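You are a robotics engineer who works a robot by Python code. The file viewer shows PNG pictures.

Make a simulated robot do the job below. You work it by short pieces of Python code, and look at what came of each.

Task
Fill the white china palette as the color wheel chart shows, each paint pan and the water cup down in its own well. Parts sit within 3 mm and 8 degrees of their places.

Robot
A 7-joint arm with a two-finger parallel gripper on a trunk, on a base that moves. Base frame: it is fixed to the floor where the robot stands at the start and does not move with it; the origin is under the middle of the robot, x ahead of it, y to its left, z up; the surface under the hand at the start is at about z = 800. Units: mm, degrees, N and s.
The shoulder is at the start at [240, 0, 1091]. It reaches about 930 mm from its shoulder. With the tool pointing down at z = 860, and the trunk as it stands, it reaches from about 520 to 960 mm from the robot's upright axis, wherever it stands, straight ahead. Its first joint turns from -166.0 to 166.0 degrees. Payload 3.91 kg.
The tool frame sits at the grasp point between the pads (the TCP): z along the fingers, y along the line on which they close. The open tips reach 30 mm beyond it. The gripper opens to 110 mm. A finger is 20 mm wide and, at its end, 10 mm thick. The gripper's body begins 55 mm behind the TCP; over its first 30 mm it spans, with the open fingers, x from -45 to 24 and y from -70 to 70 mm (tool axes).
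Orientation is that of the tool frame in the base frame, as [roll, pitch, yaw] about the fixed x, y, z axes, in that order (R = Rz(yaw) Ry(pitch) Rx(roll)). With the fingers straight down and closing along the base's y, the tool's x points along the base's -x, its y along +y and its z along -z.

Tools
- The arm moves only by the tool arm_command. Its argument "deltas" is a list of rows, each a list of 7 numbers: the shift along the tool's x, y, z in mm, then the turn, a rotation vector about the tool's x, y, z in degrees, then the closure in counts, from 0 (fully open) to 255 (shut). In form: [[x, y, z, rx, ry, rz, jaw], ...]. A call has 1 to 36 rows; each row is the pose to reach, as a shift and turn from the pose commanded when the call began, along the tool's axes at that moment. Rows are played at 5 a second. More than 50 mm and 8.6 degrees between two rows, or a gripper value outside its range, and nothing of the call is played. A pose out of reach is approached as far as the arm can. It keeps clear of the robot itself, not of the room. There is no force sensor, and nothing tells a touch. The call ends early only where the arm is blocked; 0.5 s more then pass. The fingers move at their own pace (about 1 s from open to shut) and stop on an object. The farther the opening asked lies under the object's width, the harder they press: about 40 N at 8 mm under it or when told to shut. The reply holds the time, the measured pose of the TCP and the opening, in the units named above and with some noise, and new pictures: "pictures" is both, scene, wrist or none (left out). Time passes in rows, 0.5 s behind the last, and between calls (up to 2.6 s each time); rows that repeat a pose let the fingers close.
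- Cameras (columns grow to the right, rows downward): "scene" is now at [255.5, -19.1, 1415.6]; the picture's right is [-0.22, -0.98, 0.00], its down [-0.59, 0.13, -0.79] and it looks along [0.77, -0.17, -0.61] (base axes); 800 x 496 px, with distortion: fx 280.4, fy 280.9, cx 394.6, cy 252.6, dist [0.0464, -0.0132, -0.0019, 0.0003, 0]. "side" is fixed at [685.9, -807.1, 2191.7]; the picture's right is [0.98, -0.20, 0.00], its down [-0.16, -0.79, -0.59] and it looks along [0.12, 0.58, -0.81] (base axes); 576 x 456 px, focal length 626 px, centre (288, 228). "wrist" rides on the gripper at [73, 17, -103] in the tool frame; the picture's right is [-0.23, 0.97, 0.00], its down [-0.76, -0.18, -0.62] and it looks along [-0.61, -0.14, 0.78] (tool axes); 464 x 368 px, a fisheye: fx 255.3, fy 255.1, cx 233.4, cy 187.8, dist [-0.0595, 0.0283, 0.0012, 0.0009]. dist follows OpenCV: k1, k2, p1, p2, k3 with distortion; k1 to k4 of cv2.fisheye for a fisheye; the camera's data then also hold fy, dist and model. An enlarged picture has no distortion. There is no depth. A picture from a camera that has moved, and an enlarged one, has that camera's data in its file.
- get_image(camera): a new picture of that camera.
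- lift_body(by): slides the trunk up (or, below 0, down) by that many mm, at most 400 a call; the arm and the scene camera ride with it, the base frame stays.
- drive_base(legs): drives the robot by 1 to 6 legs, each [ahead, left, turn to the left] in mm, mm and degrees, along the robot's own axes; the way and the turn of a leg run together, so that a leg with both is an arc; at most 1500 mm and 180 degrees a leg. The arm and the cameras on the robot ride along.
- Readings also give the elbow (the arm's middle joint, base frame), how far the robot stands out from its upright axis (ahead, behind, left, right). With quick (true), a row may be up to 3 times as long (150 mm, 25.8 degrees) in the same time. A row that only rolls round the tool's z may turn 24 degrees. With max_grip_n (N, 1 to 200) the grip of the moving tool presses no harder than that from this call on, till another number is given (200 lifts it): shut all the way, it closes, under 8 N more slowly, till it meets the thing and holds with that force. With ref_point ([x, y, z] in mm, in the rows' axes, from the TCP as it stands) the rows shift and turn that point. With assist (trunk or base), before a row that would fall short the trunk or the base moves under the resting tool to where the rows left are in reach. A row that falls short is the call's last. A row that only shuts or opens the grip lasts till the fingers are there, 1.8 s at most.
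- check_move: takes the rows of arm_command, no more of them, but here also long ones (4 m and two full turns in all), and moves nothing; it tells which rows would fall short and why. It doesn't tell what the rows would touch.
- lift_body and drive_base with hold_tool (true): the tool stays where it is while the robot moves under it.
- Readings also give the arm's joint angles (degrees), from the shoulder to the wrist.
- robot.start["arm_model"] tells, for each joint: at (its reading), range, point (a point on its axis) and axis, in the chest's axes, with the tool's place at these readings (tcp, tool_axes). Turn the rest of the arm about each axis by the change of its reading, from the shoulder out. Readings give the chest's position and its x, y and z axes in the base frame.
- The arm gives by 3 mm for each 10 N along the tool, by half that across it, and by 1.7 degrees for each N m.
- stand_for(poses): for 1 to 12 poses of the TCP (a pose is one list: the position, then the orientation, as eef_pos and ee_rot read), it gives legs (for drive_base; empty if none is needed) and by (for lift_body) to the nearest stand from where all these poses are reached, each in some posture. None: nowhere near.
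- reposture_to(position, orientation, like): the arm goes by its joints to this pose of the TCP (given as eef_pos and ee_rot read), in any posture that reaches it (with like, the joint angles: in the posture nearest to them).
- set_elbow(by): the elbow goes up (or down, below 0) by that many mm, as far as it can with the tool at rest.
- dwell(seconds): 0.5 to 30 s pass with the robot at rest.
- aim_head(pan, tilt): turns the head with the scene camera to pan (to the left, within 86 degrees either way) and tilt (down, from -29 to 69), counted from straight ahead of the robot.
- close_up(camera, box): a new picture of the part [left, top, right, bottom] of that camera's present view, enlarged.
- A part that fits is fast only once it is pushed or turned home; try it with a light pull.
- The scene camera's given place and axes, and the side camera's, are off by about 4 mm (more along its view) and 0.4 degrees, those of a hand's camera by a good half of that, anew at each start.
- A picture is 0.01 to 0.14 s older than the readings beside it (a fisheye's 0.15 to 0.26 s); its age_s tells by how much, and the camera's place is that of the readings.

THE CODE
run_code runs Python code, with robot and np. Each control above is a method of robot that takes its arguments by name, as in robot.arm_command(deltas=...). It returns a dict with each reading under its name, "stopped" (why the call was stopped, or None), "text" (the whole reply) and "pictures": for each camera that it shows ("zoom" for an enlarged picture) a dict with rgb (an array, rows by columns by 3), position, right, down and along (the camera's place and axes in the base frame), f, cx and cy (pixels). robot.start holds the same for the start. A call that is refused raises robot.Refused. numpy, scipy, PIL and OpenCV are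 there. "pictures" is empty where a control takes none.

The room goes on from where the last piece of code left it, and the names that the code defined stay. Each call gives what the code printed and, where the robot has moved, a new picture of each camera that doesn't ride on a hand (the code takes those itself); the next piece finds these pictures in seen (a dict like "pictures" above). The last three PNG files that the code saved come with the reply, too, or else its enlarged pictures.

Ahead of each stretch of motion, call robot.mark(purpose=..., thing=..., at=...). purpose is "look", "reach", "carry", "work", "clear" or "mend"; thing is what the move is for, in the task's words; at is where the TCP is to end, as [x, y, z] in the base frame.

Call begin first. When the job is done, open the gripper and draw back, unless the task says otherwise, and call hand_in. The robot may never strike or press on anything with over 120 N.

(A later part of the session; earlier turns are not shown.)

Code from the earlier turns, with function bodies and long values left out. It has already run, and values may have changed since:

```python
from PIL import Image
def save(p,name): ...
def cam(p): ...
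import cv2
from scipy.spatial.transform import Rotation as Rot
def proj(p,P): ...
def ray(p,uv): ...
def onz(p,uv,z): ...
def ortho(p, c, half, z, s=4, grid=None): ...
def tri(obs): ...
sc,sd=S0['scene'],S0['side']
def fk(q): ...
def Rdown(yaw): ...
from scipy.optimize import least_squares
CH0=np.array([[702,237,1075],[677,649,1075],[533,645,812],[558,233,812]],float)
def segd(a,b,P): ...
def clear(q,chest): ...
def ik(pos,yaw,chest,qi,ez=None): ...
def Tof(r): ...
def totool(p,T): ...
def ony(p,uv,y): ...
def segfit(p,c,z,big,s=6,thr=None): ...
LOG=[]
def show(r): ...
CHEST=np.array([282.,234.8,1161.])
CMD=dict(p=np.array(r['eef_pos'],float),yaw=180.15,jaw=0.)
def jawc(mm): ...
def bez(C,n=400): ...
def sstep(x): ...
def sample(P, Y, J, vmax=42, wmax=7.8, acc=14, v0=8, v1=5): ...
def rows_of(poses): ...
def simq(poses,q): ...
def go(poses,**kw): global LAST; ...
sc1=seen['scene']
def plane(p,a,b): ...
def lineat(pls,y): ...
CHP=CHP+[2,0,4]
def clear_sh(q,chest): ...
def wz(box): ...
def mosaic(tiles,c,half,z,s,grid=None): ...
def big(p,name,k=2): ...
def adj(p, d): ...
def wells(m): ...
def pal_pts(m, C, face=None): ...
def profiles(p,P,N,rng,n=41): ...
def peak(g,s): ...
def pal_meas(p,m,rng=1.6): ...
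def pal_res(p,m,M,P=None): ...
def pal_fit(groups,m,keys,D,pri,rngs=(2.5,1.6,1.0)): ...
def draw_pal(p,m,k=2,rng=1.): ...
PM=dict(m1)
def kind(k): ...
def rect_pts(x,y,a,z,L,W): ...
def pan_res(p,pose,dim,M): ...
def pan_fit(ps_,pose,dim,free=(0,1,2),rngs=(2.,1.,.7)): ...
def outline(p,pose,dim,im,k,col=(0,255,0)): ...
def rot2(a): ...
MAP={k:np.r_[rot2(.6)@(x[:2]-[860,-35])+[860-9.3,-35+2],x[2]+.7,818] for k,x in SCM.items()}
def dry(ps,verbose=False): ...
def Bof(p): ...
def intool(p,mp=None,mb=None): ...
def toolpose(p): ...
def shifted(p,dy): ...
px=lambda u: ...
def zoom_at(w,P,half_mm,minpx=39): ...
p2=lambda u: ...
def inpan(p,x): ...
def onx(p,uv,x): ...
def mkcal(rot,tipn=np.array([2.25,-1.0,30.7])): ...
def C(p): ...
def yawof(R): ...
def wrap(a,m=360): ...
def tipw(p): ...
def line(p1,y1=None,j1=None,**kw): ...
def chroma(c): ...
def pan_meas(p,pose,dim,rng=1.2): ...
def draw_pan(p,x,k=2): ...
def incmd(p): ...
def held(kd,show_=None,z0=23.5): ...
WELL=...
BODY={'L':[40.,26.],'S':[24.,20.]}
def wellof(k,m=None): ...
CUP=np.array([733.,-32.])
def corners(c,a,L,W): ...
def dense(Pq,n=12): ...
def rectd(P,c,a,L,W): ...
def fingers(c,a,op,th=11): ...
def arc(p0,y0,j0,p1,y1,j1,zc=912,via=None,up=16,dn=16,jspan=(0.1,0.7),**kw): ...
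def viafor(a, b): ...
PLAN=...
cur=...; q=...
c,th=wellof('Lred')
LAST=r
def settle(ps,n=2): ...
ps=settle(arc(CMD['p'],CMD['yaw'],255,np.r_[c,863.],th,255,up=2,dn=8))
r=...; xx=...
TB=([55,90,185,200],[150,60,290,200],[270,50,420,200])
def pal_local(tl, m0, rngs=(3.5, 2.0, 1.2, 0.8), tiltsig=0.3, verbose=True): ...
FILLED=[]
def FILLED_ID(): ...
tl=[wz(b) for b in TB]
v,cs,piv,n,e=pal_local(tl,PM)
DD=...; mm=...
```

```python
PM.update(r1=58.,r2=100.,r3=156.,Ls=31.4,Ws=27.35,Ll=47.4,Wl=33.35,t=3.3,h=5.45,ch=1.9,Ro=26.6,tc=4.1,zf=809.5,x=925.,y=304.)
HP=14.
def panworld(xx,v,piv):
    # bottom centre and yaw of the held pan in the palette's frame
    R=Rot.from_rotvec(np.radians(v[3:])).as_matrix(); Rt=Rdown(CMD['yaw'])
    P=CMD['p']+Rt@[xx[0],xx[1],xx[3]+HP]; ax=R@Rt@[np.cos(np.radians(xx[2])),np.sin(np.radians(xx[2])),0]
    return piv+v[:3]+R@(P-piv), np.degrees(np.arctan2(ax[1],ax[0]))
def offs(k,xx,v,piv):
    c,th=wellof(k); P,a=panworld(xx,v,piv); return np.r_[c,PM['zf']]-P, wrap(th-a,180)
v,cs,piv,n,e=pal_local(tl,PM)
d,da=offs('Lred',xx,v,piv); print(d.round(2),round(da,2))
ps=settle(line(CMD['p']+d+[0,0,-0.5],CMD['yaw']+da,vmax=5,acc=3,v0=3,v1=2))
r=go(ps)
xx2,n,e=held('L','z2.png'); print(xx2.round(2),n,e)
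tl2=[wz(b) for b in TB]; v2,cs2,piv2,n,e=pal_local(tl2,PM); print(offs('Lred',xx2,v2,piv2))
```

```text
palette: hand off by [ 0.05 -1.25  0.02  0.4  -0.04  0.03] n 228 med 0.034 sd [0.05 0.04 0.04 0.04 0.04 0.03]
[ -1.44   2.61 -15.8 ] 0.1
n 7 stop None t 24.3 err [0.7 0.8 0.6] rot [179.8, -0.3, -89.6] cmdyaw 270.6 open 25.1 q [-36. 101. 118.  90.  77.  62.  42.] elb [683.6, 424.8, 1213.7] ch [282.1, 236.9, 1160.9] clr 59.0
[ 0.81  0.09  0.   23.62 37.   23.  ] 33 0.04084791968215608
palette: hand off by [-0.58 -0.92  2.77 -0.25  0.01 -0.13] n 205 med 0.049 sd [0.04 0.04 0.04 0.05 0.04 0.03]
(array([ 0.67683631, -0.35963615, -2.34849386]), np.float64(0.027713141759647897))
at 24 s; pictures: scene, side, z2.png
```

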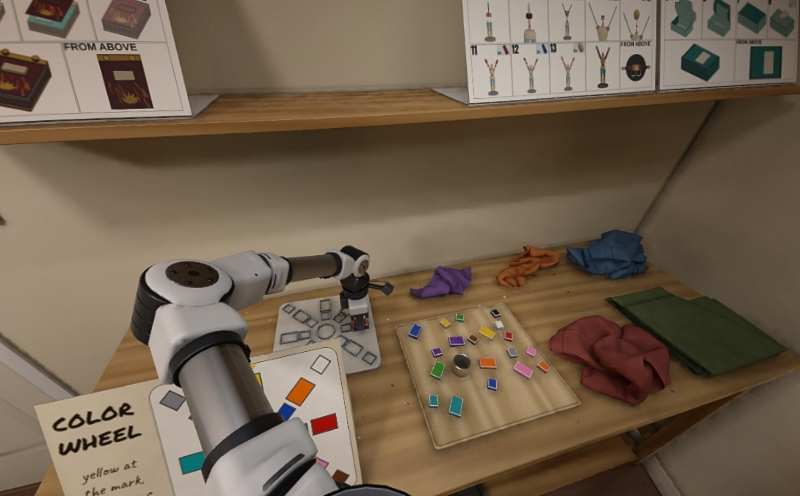

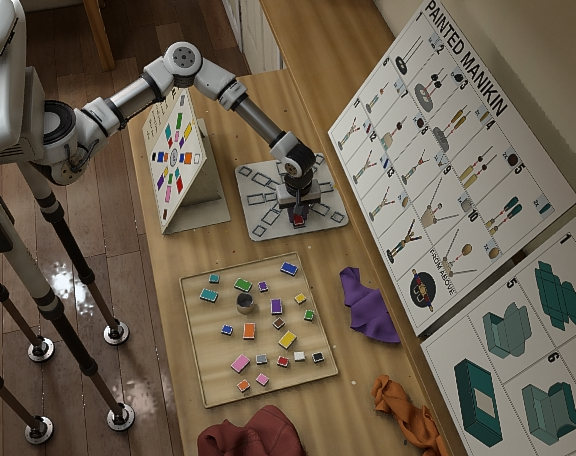

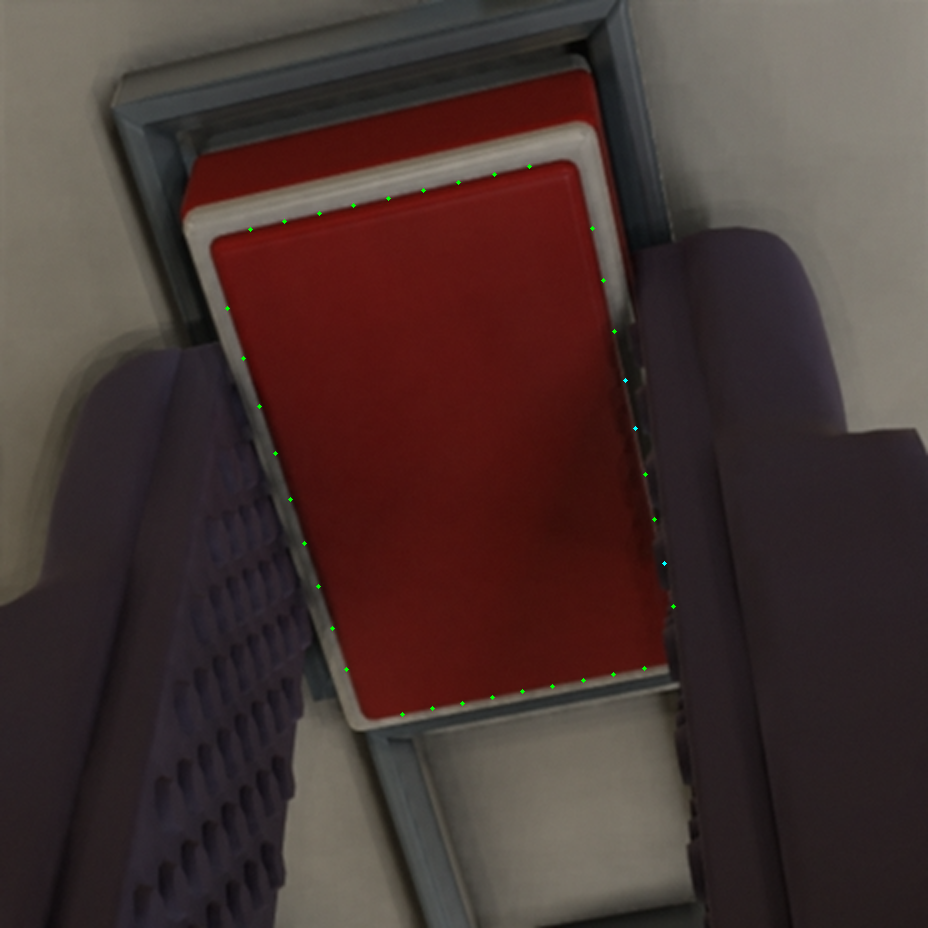

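```python
def place_cam(z,v,piv):
    p=incmd(z); R=Rot.from_rotvec(np.radians(v[3:])).as_matrix(); q=dict(p); q['position']=piv+v[:3]+R@(p['position']-piv)
    for k in('right','down','along'): q[k]=R@p[k]
    return q
def poly(im,p,P,k,col): cv2.polylines(im,[np.round(((proj(p,P)+.5)*k-.5)*8).astype(np.int32)],True,col,1,cv2.LINE_AA,3)
zn=wz([185,92,265,172]); pc=place_cam(zn,v2,piv2); k=3
im=cv2.resize((255*(zn['rgb']/255.)**.6).astype(np.uint8),None,fx=k,fy=k,interpolation=cv2.INTER_CUBIC); raw=im.copy()
c,th=wellof('Lred'); zf=PM['zf']
for L,W,h,col in ((47.4,33.35,0,(255,255,0)),(47.4,33.35,5.45,(0,255,0)),(40.8,26.75,3.55,(0,255,255))):
    poly(im,pc,np.c_[corners(c,th,L,W),np.full(4,zf+h)],k,col)
P,a=panworld(xx2,v2,piv2); poly(im,pc,np.c_[corners(P[:2],a,40,26),np.full(4,P[2])],k,(255,0,255))
Image.fromarray(np.vstack([raw[:650],im[:650]])).save('z1.png')
zs_=robot.close_up(camera='side',box=[275,195,323,233])['pictures']['zoom']; big(zs_,'z2.png')
for L in LOG[-3:]:
    q=np.array(L['joint angles']); t,R,_,_=fk(q); print(L['joint angles'],L['eef_pos'],L['chest position'],(t+L['chest position']).round(1),L.get('cmd',{}).get('p'))
```

```text
[22.1, 120.7, 132.1, 104.2, 61.1, 46.9, 53.3] [640.9, -181.6, 883.1] [281.2, 236.4, 1158.5] [ 640.1 -183.1  883.2] None
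[-36.0, 102.7, 117.7, 90.8, 76.4, 63.1, 41.2] [928.4, 202.9, 861.6] [282.0, 237.2, 1161.0] [928.7 202.6 862.4] [927.2189856  203.45960634 863.        ]
[-36.4, 101.4, 118.4, 90.5, 77.0, 61.9, 41.7] [926.5, 206.9, 847.3] [282.1, 236.9, 1160.9] [927.6 205.7 849.1] [925.7837086  206.07009921 846.70294321]
at 24 s; pictures: z1.png, z2.png
```

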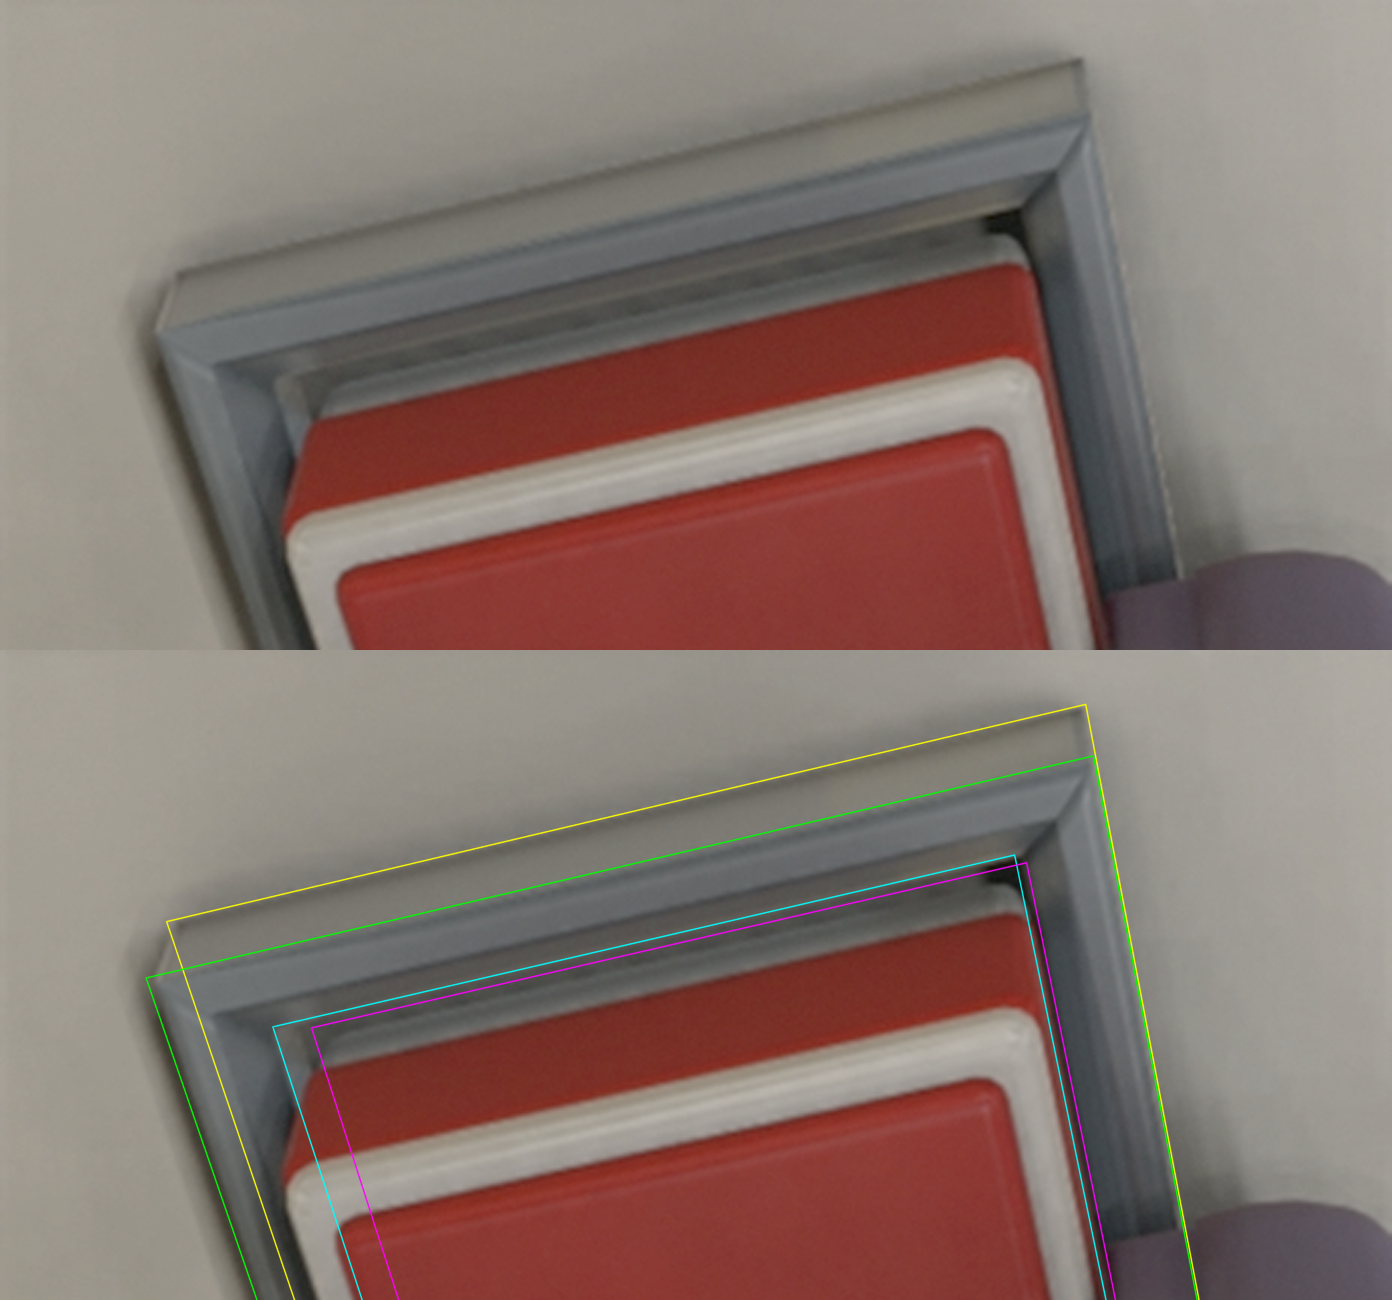

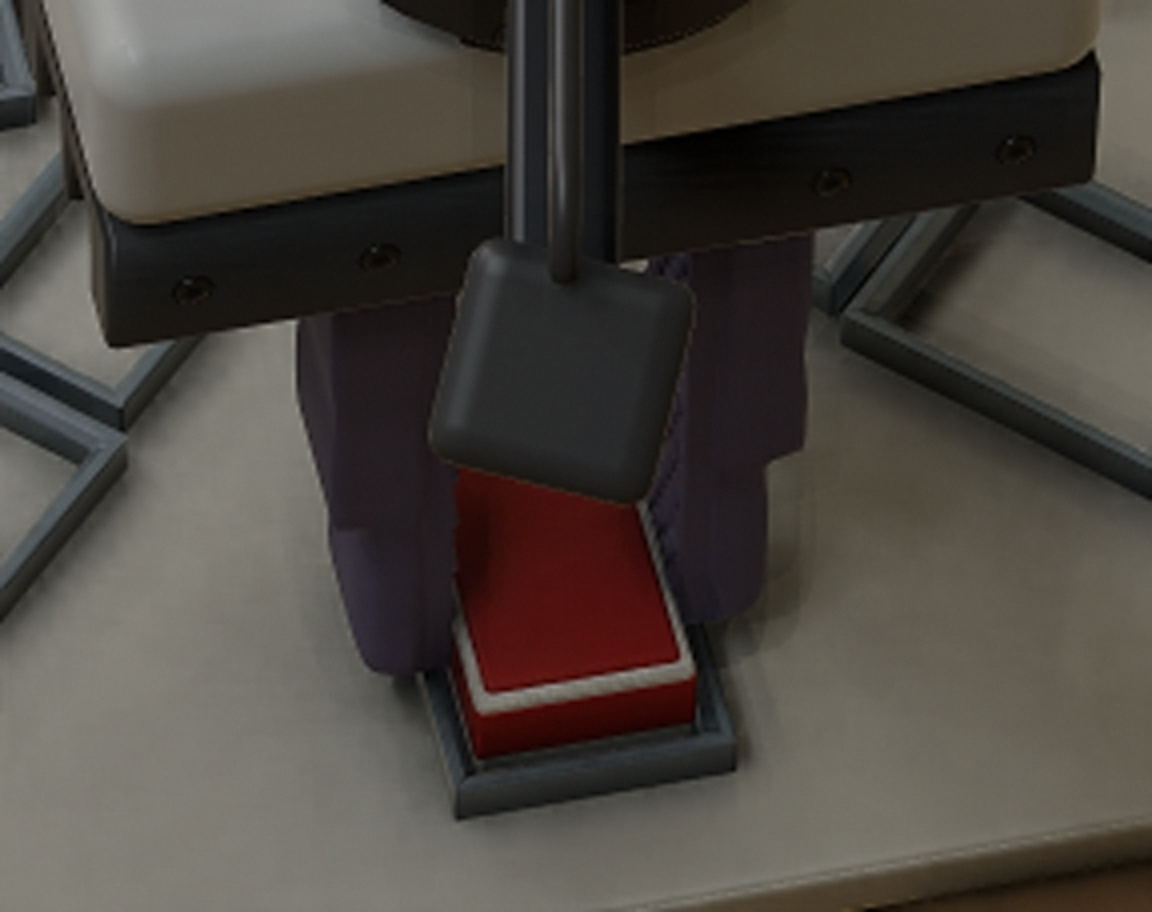

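```python
zsc=robot.close_up(camera='scene',box=[300,285,400,365])['pictures']['zoom']
m,D=pal_fit([[zsc]],PM,['x'],np.zeros((1,6)),np.array([[6,6,6,.5,.5,.5]]),rngs=(6,4,2,1.2)) if False else (None,None)
m0=dict(PM,x=930.5,y=300.8,a=-.29,zf=810.5)
m,D=pal_fit([[zsc]],m0,['x','y','a','zf'],np.zeros((1,6)),np.array([[.01,.01,.01,.3,.3,.01]]),rngs=(3,2,1.2)); print([round(m[k],2) for k in('x','y','a','zf')],D.round(2))
pc=adj(zsc,D[0]); c,th=wellof('Lred',m); k=12
uv=proj(pc,np.r_[c,m['zf']+8]); u0,v0=int(uv[0])-55,int(uv[1])-40
sub=dict(pc,rgb=pc['rgb'][v0:v0+80,u0:u0+110],cx=pc['cx']-u0,cy=pc['cy']-v0); sub.pop('_f',None)
raw=cv2.resize((255*(sub['rgb']/255.)**.7).astype(np.uint8),None,fx=k,fy=k,interpolation=cv2.INTER_CUBIC); im=raw.copy()
poly(im,sub,np.c_[corners(c,th,47.4,33.35),np.full(4,m['zf'])],k,(255,255,0))
poly(im,sub,np.c_[corners(c,th,37,23),np.full(4,m['zf']+14)],k,(0,255,0))
poly(im,sub,np.c_[corners(c,th,37,23),np.full(4,m['zf']+16.35)],k,(0,255,255))
Image.fromarray(im).save('z1.png'); print(zsc['f'])
```

```text
n 518 med 0.0583244251087171
[np.float64(935.31), np.float64(293.08), np.float64(-0.58), np.float64(809.64)] [[ 0.   -0.    0.    0.16  0.54 -0.  ]]
1762.8
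at 24 s; pictures: z1.png
```

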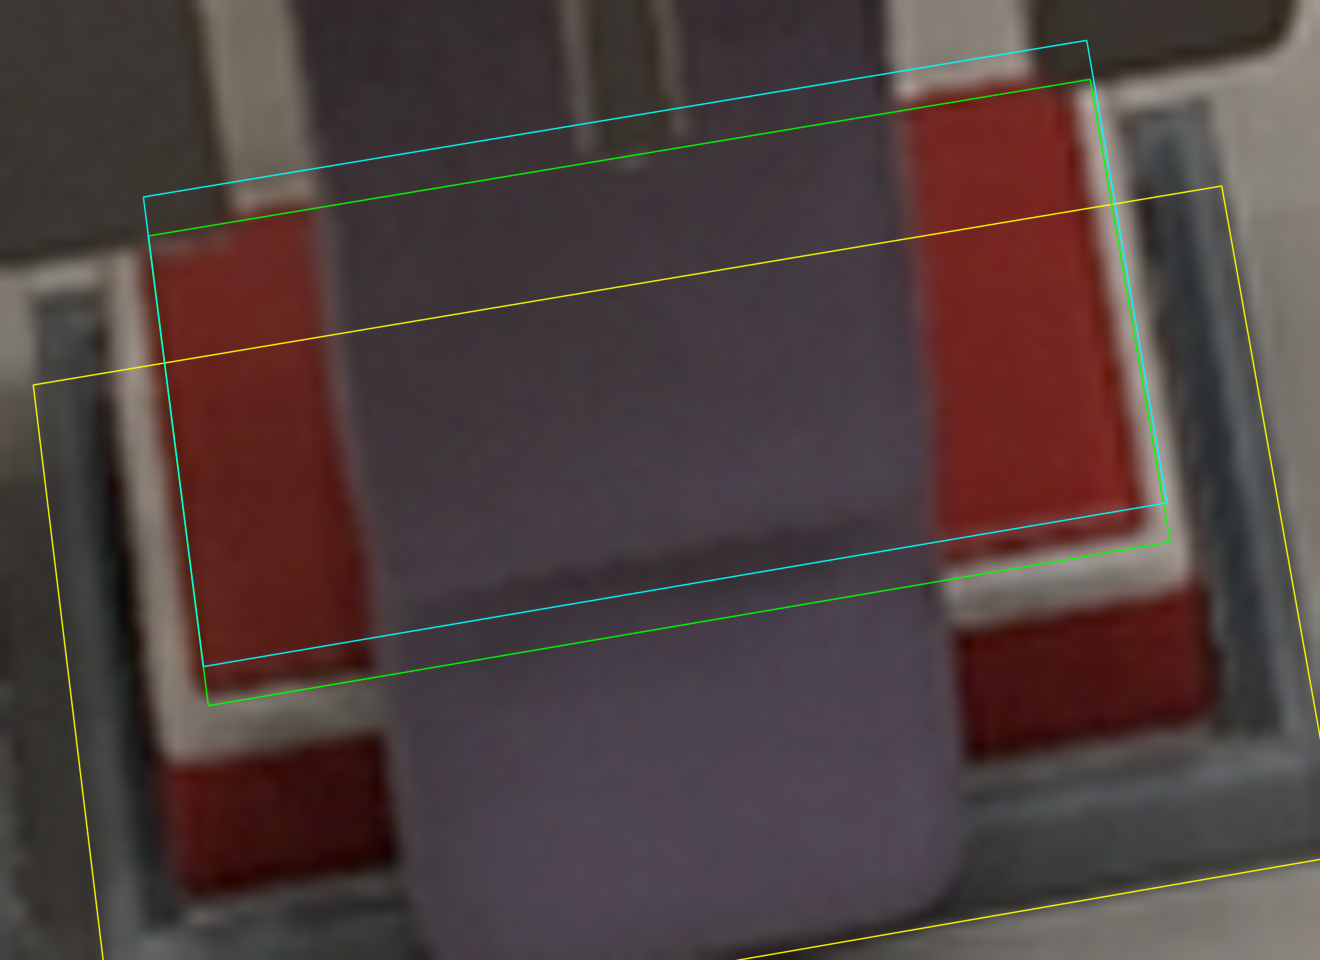

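```python
p1=CMD['p']+[1.0,-0.7,0]
r=go(settle([(p1,CMD['yaw'],255)]))
xx2,n,e=held('L','z2.png'); print(xx2.round(2),n,e)
tl2=[wz(b) for b in TB]; v2,cs2,piv2,n,e=pal_local(tl2,PM); print(offs('Lred',xx2,v2,piv2))
```

```text
n 3 stop None t 25.0 err [ 0.3  0.9 -0.4] rot [179.8, -0.3, -89.6] cmdyaw 270.6 open 25.1 q [-36. 101. 118.  90.  77.  62.  42.] elb [685.0, 421.7, 1212.2] ch [282.0, 236.9, 1161.0] clr 59.0
[ 0.81  0.1   0.   23.62 37.   23.  ] 33 0.03950728300957491
palette: hand off by [-1.4  -0.21  0.82 -0.26  0.05 -0.12] n 202 med 0.051 sd [0.04 0.04 0.04 0.05 0.04 0.03]
(array([ 0.48902664, -0.37056507, -0.40176834]), np.float64(0.023385437005458698))
at 25 s; pictures: scene, side, z2.png
```

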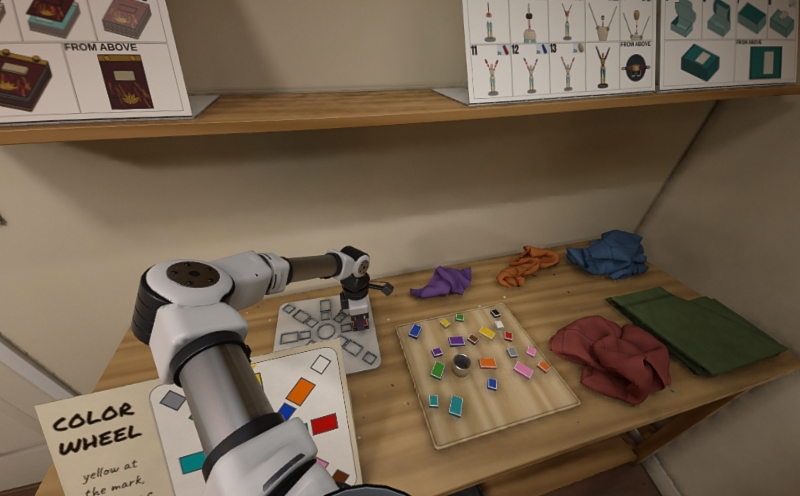

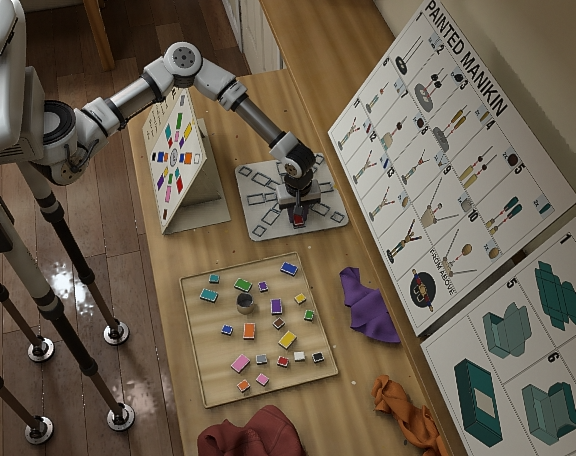

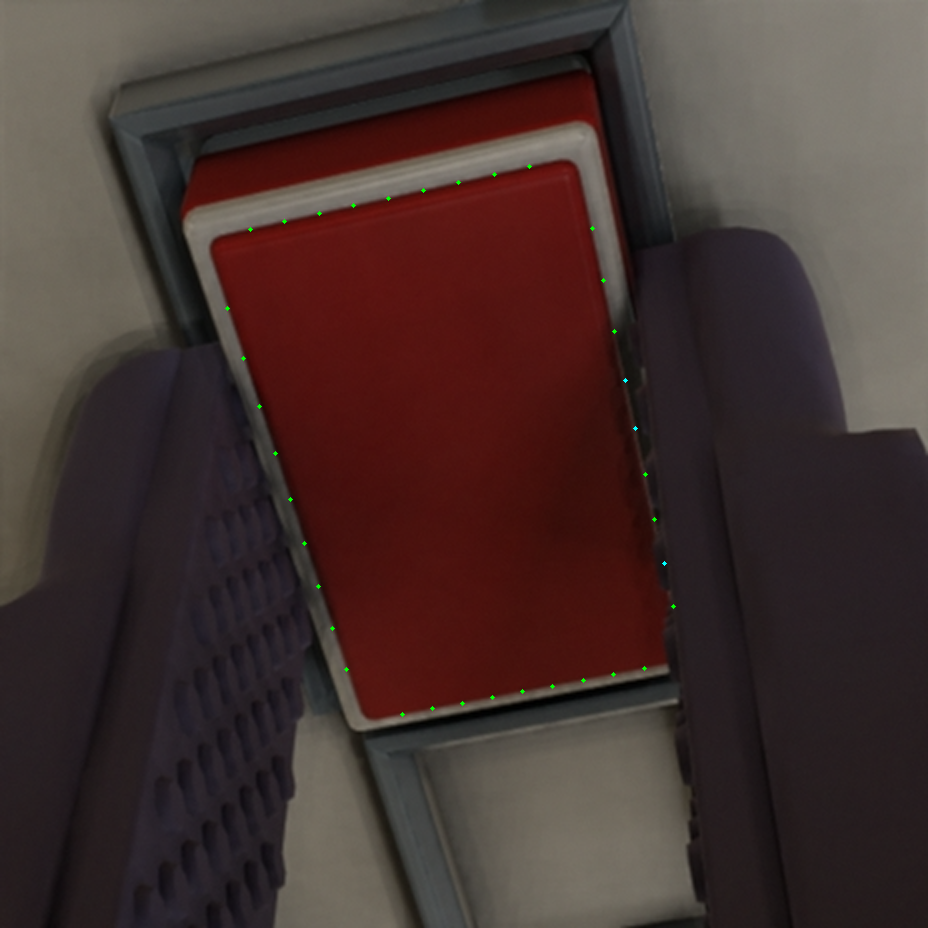

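```python
FILLED.append('Lred')
q=np.array(LAST['joint angles']); t,R,pts,axs=fk(q); pts=pts+CHEST
def cyl(c,a,r,h0,h1,n=24,m=2):
    u=np.cross(a,[0.3,0.5,0.8]); u/=np.linalg.norm(u); v=np.cross(a,u); an=np.linspace(0,2*np.pi,n,endpoint=False)
    return [c+a*h+r*(np.cos(an)[:,None]*u+np.sin(an)[:,None]*v) for h in np.linspace(h0,h1,m)]
def shapes(q):
    t,R,pts,axs=fk(q); pts=pts+CHEST
    return dict(elbow=(pts[3],axs[3],50,-55,55),upper=(pts[1],axs[2],40,110,260),upper2=(pts[1],axs[2],50,260,340),j5=(pts[5],axs[4],45,-330,-215),tube=(pts[5],axs[4],27,-215,-80),brk=(pts[5],axs[4],40,-80,0),j6=(pts[5],axs[5],35,-42,42))
za=robot.close_up(camera='side',box=[60,20,330,235])['pictures']['zoom']; zb=robot.close_up(camera='scene',box=[90,210,410,496])['pictures']['zoom']
for p,nm in ((za,'z1.png'),(zb,'z2.png')):
    k=2; im=cv2.resize(p['rgb'],None,fx=k,fy=k,interpolation=cv2.INTER_CUBIC)
    for s,(c,a,r_,h0,h1) in shapes(q).items():
        for ring in cyl(c,a,r_,h0,h1):
            if ((ring-p['position'])@p['along']).min()>20: poly(im,p,ring,k,(0,255,0))
    poly(im,p,CH0,k,(255,0,0))
    Image.fromarray(im).save(nm)
print(axs[3],pts[3])
```

```text
[-0.14358384  0.48650961 -0.86179585] [ 687.55947113  420.72297064 1215.11813585]
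at 25 s; pictures: z1.png, z2.png
```

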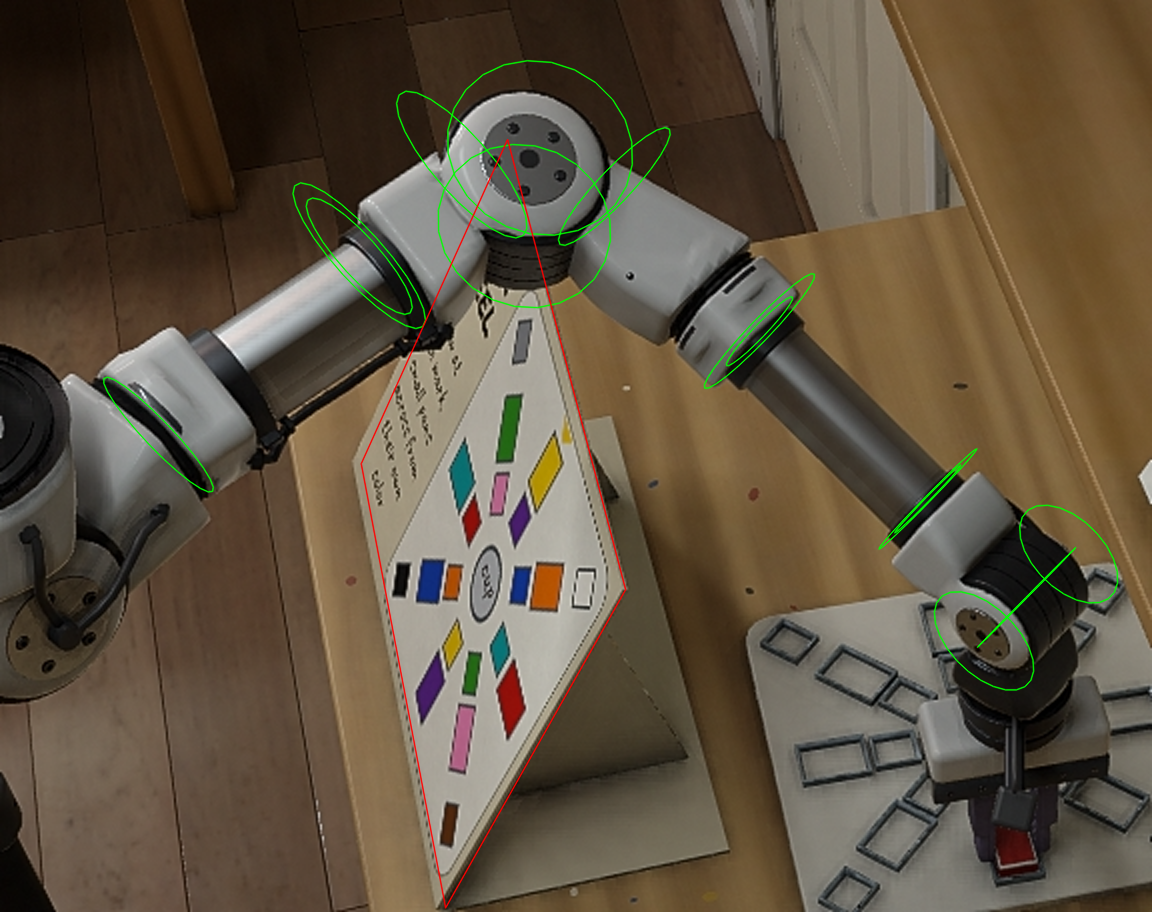

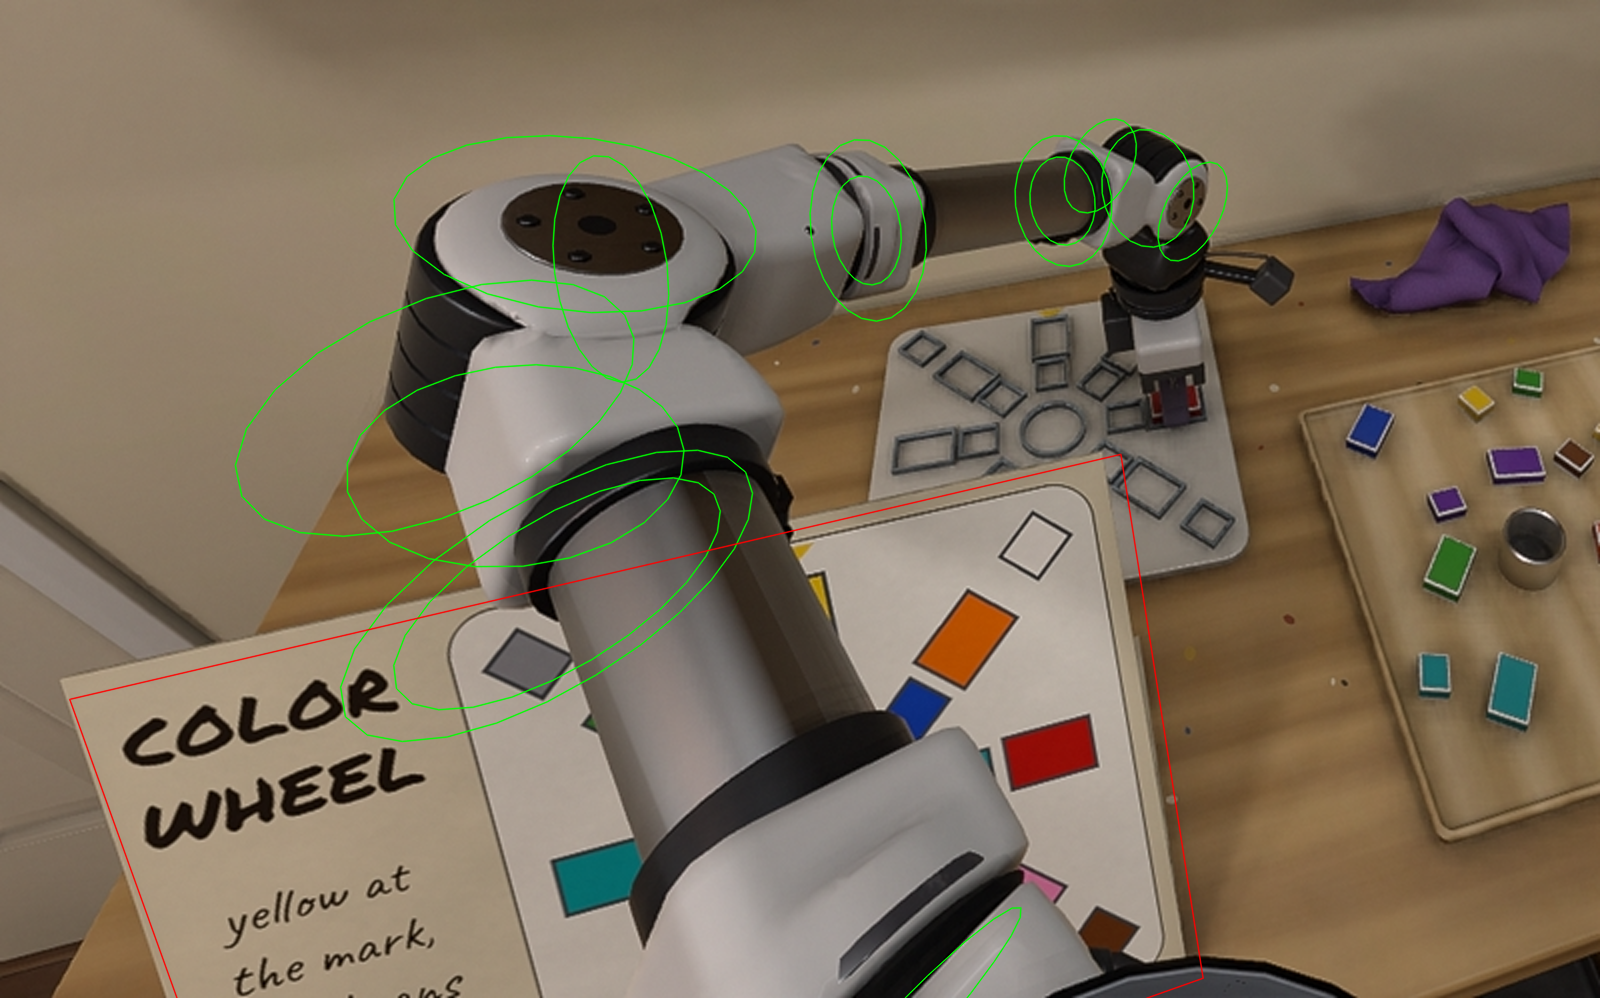

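```python
def cyld(c,a,r,h0,h1,P):
    d=P-c; h=d@a; rr=np.linalg.norm(d-h[:,None]*a,axis=1)
    return np.hypot(np.maximum(rr-r,0),np.maximum(np.maximum(h0-h,h-h1),0)).min()
def boxd(t,R,lo,hi,P):
    d=(P-t)@R; return np.linalg.norm(np.maximum(np.maximum(lo-d,d-hi),0),axis=1).min()
edge=np.linspace([704,238,1078],[678,648,1082],140)
sup=np.array([[a[0]+(b[0]-a[0])*s,y,a[1]+(b[1]-a[1])*s] for y,a,b in ((330,(665,1000),(730,805)),(570,(652,1000),(718,805))) for s in np.linspace(0,1,25)])
CHP2=np.vstack([CHP,edge,sup,np.linspace([704,238,1078],[558,233,812],80)])
def clear(q,chest):
    t,R,pts,axs=fk(q); pts=pts+chest; t=t+chest; P=CHP2
    return np.round([cyld(pts[3],axs[3],46,-50,50,P),cyld(pts[1],axs[2],48,90,345,P),cyld(pts[5],axs[4],45,-335,-205,P),cyld(pts[5],axs[4],27,-205,-85,P),cyld(pts[5],axs[4],40,-85,0,P),cyld(pts[5],axs[5],35,-40,40,P),
      cyld(t,R[:,2],42,-200,-100,P),boxd(t,R,np.array([-48,-72,-125]),np.array([26,72,-55]),P),segd(t+R@[0,0,-150],t+R@[85,20,-118],P)-22,boxd(t,R,np.array([-12,-40,-55]),np.array([12,40,38]),P)])
def ik3(pos,yaw,chest,qi,j3=118):
    Rt=Rdown(yaw)
    def f(q):
        t,R,pts,_=fk(q); return np.r_[t+chest-pos, Rot.from_matrix(R@Rt.T).as_rotvec()*300,(q[2]-j3)*.3,max(0,q[1]-105)*.6]
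    s=least_squares(f,qi); return s.x,np.linalg.norm(s.fun[:6])
qi=np.array([-40,103,118,90,75,62,40.])
for db in ([0,0],[25,0],[50,0],[0,80],[0,160],[30,120]):
    ch=CHEST+[*db,0]; out=[]
    for k,ya,yb in PLAN:
        q1,e1=ik3(np.r_[wellof(k)[0],847],yb,ch,qi); q2,e2=ik3(np.r_[MAP[k][:2],843],ya,ch,qi)
        c1,c2=clear(q1,ch),clear(q2,ch)
        out.append(f"{k}:{c2.min():.0f}{'!' if e2>1 else ''}/{c1.min():.0f}({c1.argmin()}){'!' if e1>1 else ''}")
    print(db,' '.join(out))
```

```text
[0, 0] Lred:118/67(0) Lorange:84/44(0) Lblue:72/34(2) Sblue:90/54(0) Lteal:47/44(2) Steal:35/68(0) Sred:93/51(2) white:87/30(0) black:91/22(3) Lgreen:51/38(0) Lpink:106/52(2) Sorange:119/42(2) Spink:110/53(0) gray:97/12(0) Sgreen:58/56(2) Lpurple:74/39(2) Syellow:61/44(2) brown:71/45(4) Lyellow:78/30(0) Spurple:67/47(0)
[25, 0] Lred:115/74(0) Lorange:93/56(0) Lblue:82/38(2) Sblue:98/62(0) Lteal:51/51(2) Steal:36/73(0) Sred:91/58(2) white:84/47(0) black:84/24(3) Lgreen:59/46(0) Lpink:104/59(2) Sorange:115/48(2) Spink:106/59(0) gray:96/27(0) Sgreen:68/64(2) Lpurple:86/39(8) Syellow:75/50(2) brown:82/49(4) Lyellow:83/43(0) Spurple:78/55(0)
[50, 0] Lred:112/83(0) Lorange:95/67(0) Lblue:95/41(2) Sblue:99/71(0) Lteal:57/57(2) Steal:38/80(0) Sred:89/65(2) white:82/63(0) black:80/26(3) Lgreen:69/55(0) Lpink:101/66(2) Sorange:111/54(2) Spink:102/66(0) gray:94/39(0) Sgreen:77/72(2) Lpurple:93/39(8) Syellow:85/56(2) brown:88/53(4) Lyellow:83/55(0) Spurple:89/64(0)
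[0, 80] Lred:99/65(0) Lorange:67/45(0) Lblue:66/44(2) Sblue:76/54(0) Lteal:51/59(2) Steal:41/66(0) Sred:75/66(2) white:72/29(0) black:111!/35(3) Lgreen:53/42(0) Lpink:86/67(2) Sorange:102/58(2) Spink:94/53(0) gray:77/23(0) Sgreen:39/73(2) Lpurple:61/39(8) Syellow:46/60(2) brown:52/54(4) Lyellow:59/34(0) Spurple:68/49(0)
[0, 160] Lred:82/63(0) Lorange:48/43(0) Lblue:53/60(2) Sblue:57/54(0) Lteal:46/66(0) Steal:41/65(0) Sred:102!/66(0) white:87!/20(0) black:77!/43(2) Lgreen:48/45(0) Lpink:69/80(0) Sorange:121/75(2) Spink:128!/55(0) gray:62/30(0) Sgreen:22/75(0) Lpurple:39/39(8) Syellow:20/76(2) brown:34/61(4) Lyellow:43/36(0) Spurple:61/50(0)
[30, 120] Lred:88/80(0) Lorange:65/65(0) Lblue:80/60(2) Sblue:75/70(0) Lteal:58/73(0) Steal:49/79(0) Sred:62/74(0) white:59/55(0) black:83!/41(2) Lgreen:65/57(0) Lpink:75/88(2) Sorange:88/78(2) Spink:81/66(0) gray:66/44(0) Sgreen:33/85(0) Lpurple:68/39(8) Syellow:56/78(8) brown:52/64(4) Lyellow:48/55(0) Spurple:80/65(0)
at 25 s; pictures: none, as the robot has not moved
```

```python
sdn=robot.get_image(camera='side')['pictures']['side']
print(onz(sdn,[[115,332],[120,417],[40,348],[38,430]],0).round())
Image.fromarray(np.vstack([cv2.resize((255*(sc['rgb'][330:496,150:700]/255.)**.6).astype(np.uint8),None,fx=2.5,fy=2.5,interpolation=cv2.INTER_CUBIC),cv2.resize((255*(sc1['rgb'][330:496,250:800]/255.)**.6).astype(np.uint8),None,fx=2.5,fy=2.5,interpolation=cv2.INTER_CUBIC)])).save('z1.png')
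zb=robot.close_up(camera='side',box=[0,150,200,456])['pictures']['zoom']; Image.fromarray(cv2.resize((255*(zb['rgb']/255.)**.7).astype(np.uint8),None,fx=2,fy=2,interpolation=cv2.INTER_CUBIC)).save('z2.png')
```

```text
[[256. 414.   0.]
 [259.  73.   0.]
 [-27. 404.   0.]
 [-25.  84.   0.]]
at 25 s; pictures: z1.png, z2.png
```

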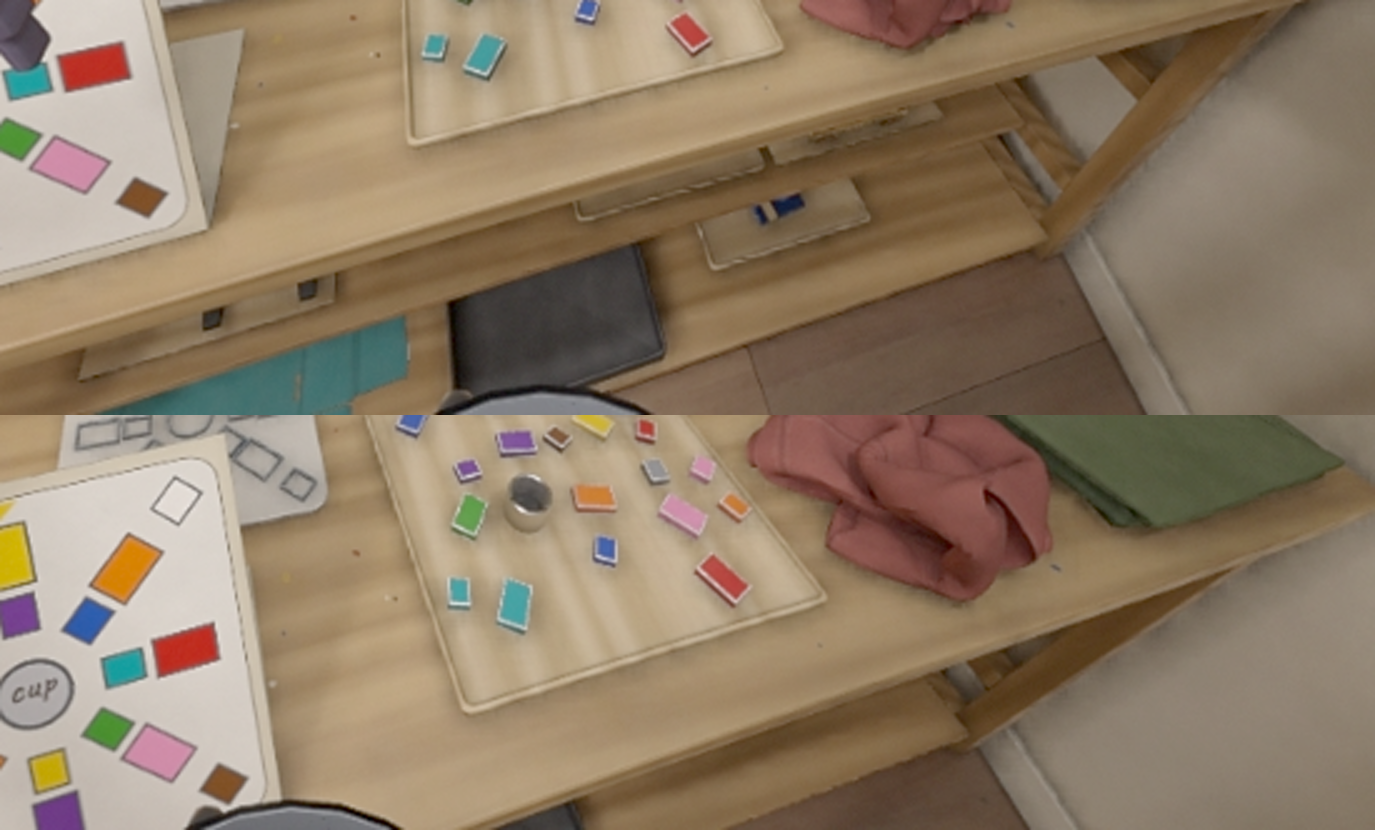

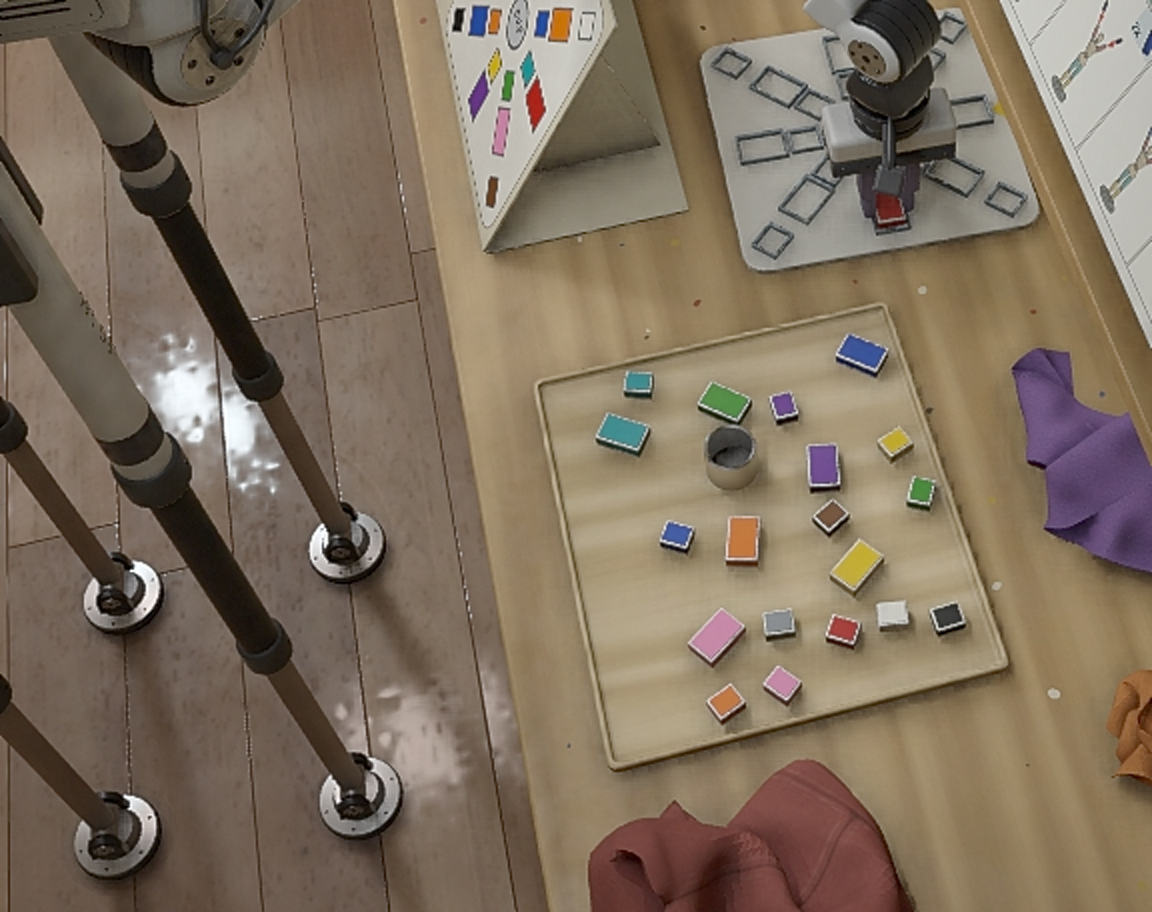

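```python
f0=lambda u,v:[150+u/2.5,330+v/2.5]; f1=lambda u,v:[250+u/2.5,330+(v-415)/2.5]
X,res=tri([(sc,f0(1043,243)),(sc1,f1(964,735))]); print(X,res)
print(onz(sc,[f0(610,392),f0(800,328),f0(1043,243)],X[2]).round())
X2,res=tri([(sc,f0(1018,127)),(sc1,f1(925,672))]); print(X2,res); print(onz(sc,[f0(100,412),f0(450,300),f0(1018,127)],500).round())
for db in ([35,40],[45,45],[45,65],[60,60]):
    ch=CHEST+[*db,0]; out=[]
    for k,ya,yb in PLAN:
        q1,e1=ik3(np.r_[wellof(k)[0],847],yb,ch,qi); q2,e2=ik3(np.r_[MAP[k][:2],843],ya,ch,qi)
        c1,c2=clear(q1,ch),clear(q2,ch)
        out.append(f"{k}:{c2.min():.0f}[{q2[3]:.0f}]{'!' if e2>1 else ''}/{c1.min():.0f}({c1.argmin()}){'!' if e1>1 else ''}")
    print(db,' '.join(out))
```

```text
[ 606.2 -860.4   63.1] [1.4 1.4]
[[ 566.  -86.   63.]
 [ 578. -398.   63.]
 [ 605. -859.   63.]]
[ 658.6 -713.1  342.5] [42.4 42.4]
[[ 565.  433.  500.]
 [ 582.   92.  500.]
 [ 619. -653.  500.]]
[35, 40] Lred:105[99]/79(0) Lorange:90[102]/63(0) Lblue:88[100]/44(2) Sblue:97[111]/68(0) Lteal:59[130]/62(2) Steal:44[133]/77(0) Sred:80[73]/70(2) white:73[66]/56(0) black:73[51]/32(3) Lgreen:67[119]/53(0) Lpink:94[92]/72(2) Sorange:102[80]/60(2) Spink:94[74]/63(0) gray:86[85]/37(0) Sgreen:65[76]/77(2) Lpurple:88[98]/39(8) Syellow:78[87]/62(2) brown:80[91]/56(4) Lyellow:75[80]/51(0) Spurple:84[110]/62(0)
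[45, 45] Lred:102[99]/84(0) Lorange:91[102]/69(0) Lblue:91[101]/47(2) Sblue:97[111]/73(0) Lteal:63[130]/66(2) Steal:47[133]/81(0) Sred:77[74]/75(2) white:71[67]/64(0) black:69[53]/33(3) Lgreen:72[120]/57(0) Lpink:91[92]/77(2) Sorange:99[80]/64(2) Spink:91[75]/67(0) gray:84[85]/43(0) Sgreen:71[78]/82(2) Lpurple:88[99]/39(8) Syellow:79[88]/66(2) brown:83[92]/59(4) Lyellow:75[81]/57(0) Spurple:89[111]/66(0)
[45, 65] Lred:98[95]/85(0) Lorange:89[99]/71(0) Lblue:89[99]/51(2) Sblue:95[108]/74(0) Lteal:64[127]/70(2) Steal:50[131]/82(0) Sred:72[69]/77(0) white:66[62]/66(0) black:65[46]/37(3) Lgreen:73[117]/59(0) Lpink:87[88]/82(2) Sorange:94[75]/69(2) Spink:86[70]/68(0) gray:80[81]/45(0) Sgreen:66[74]/87(2) Lpurple:85[96]/39(8) Syellow:77[85]/71(2) brown:80[88]/61(4) Lyellow:71[77]/59(0) Spurple:90[108]/68(0)
[60, 60] Lred:96[97]/92(0) Lorange:88[102]/79(0) Lblue:88[102]/52(2) Sblue:93[110]/81(0) Lteal:70[130]/74(2) Steal:53[134]/88(0) Sred:72[73]/80(0) white:66[66]/70(1) black:62[52]/37(3) Lgreen:80[120]/65(0) Lpink:87[91]/86(2) Sorange:92[78]/72(2) Spink:84[73]/73(0) gray:79[84]/52(0) Sgreen:69[78]/91(0) Lpurple:85[99]/39(8) Syellow:77[89]/74(2) brown:80[92]/64(4) Lyellow:72[81]/67(0) Spurple:93[111]/74(0)
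at 25 s; pictures: none, as the robot has not moved
```

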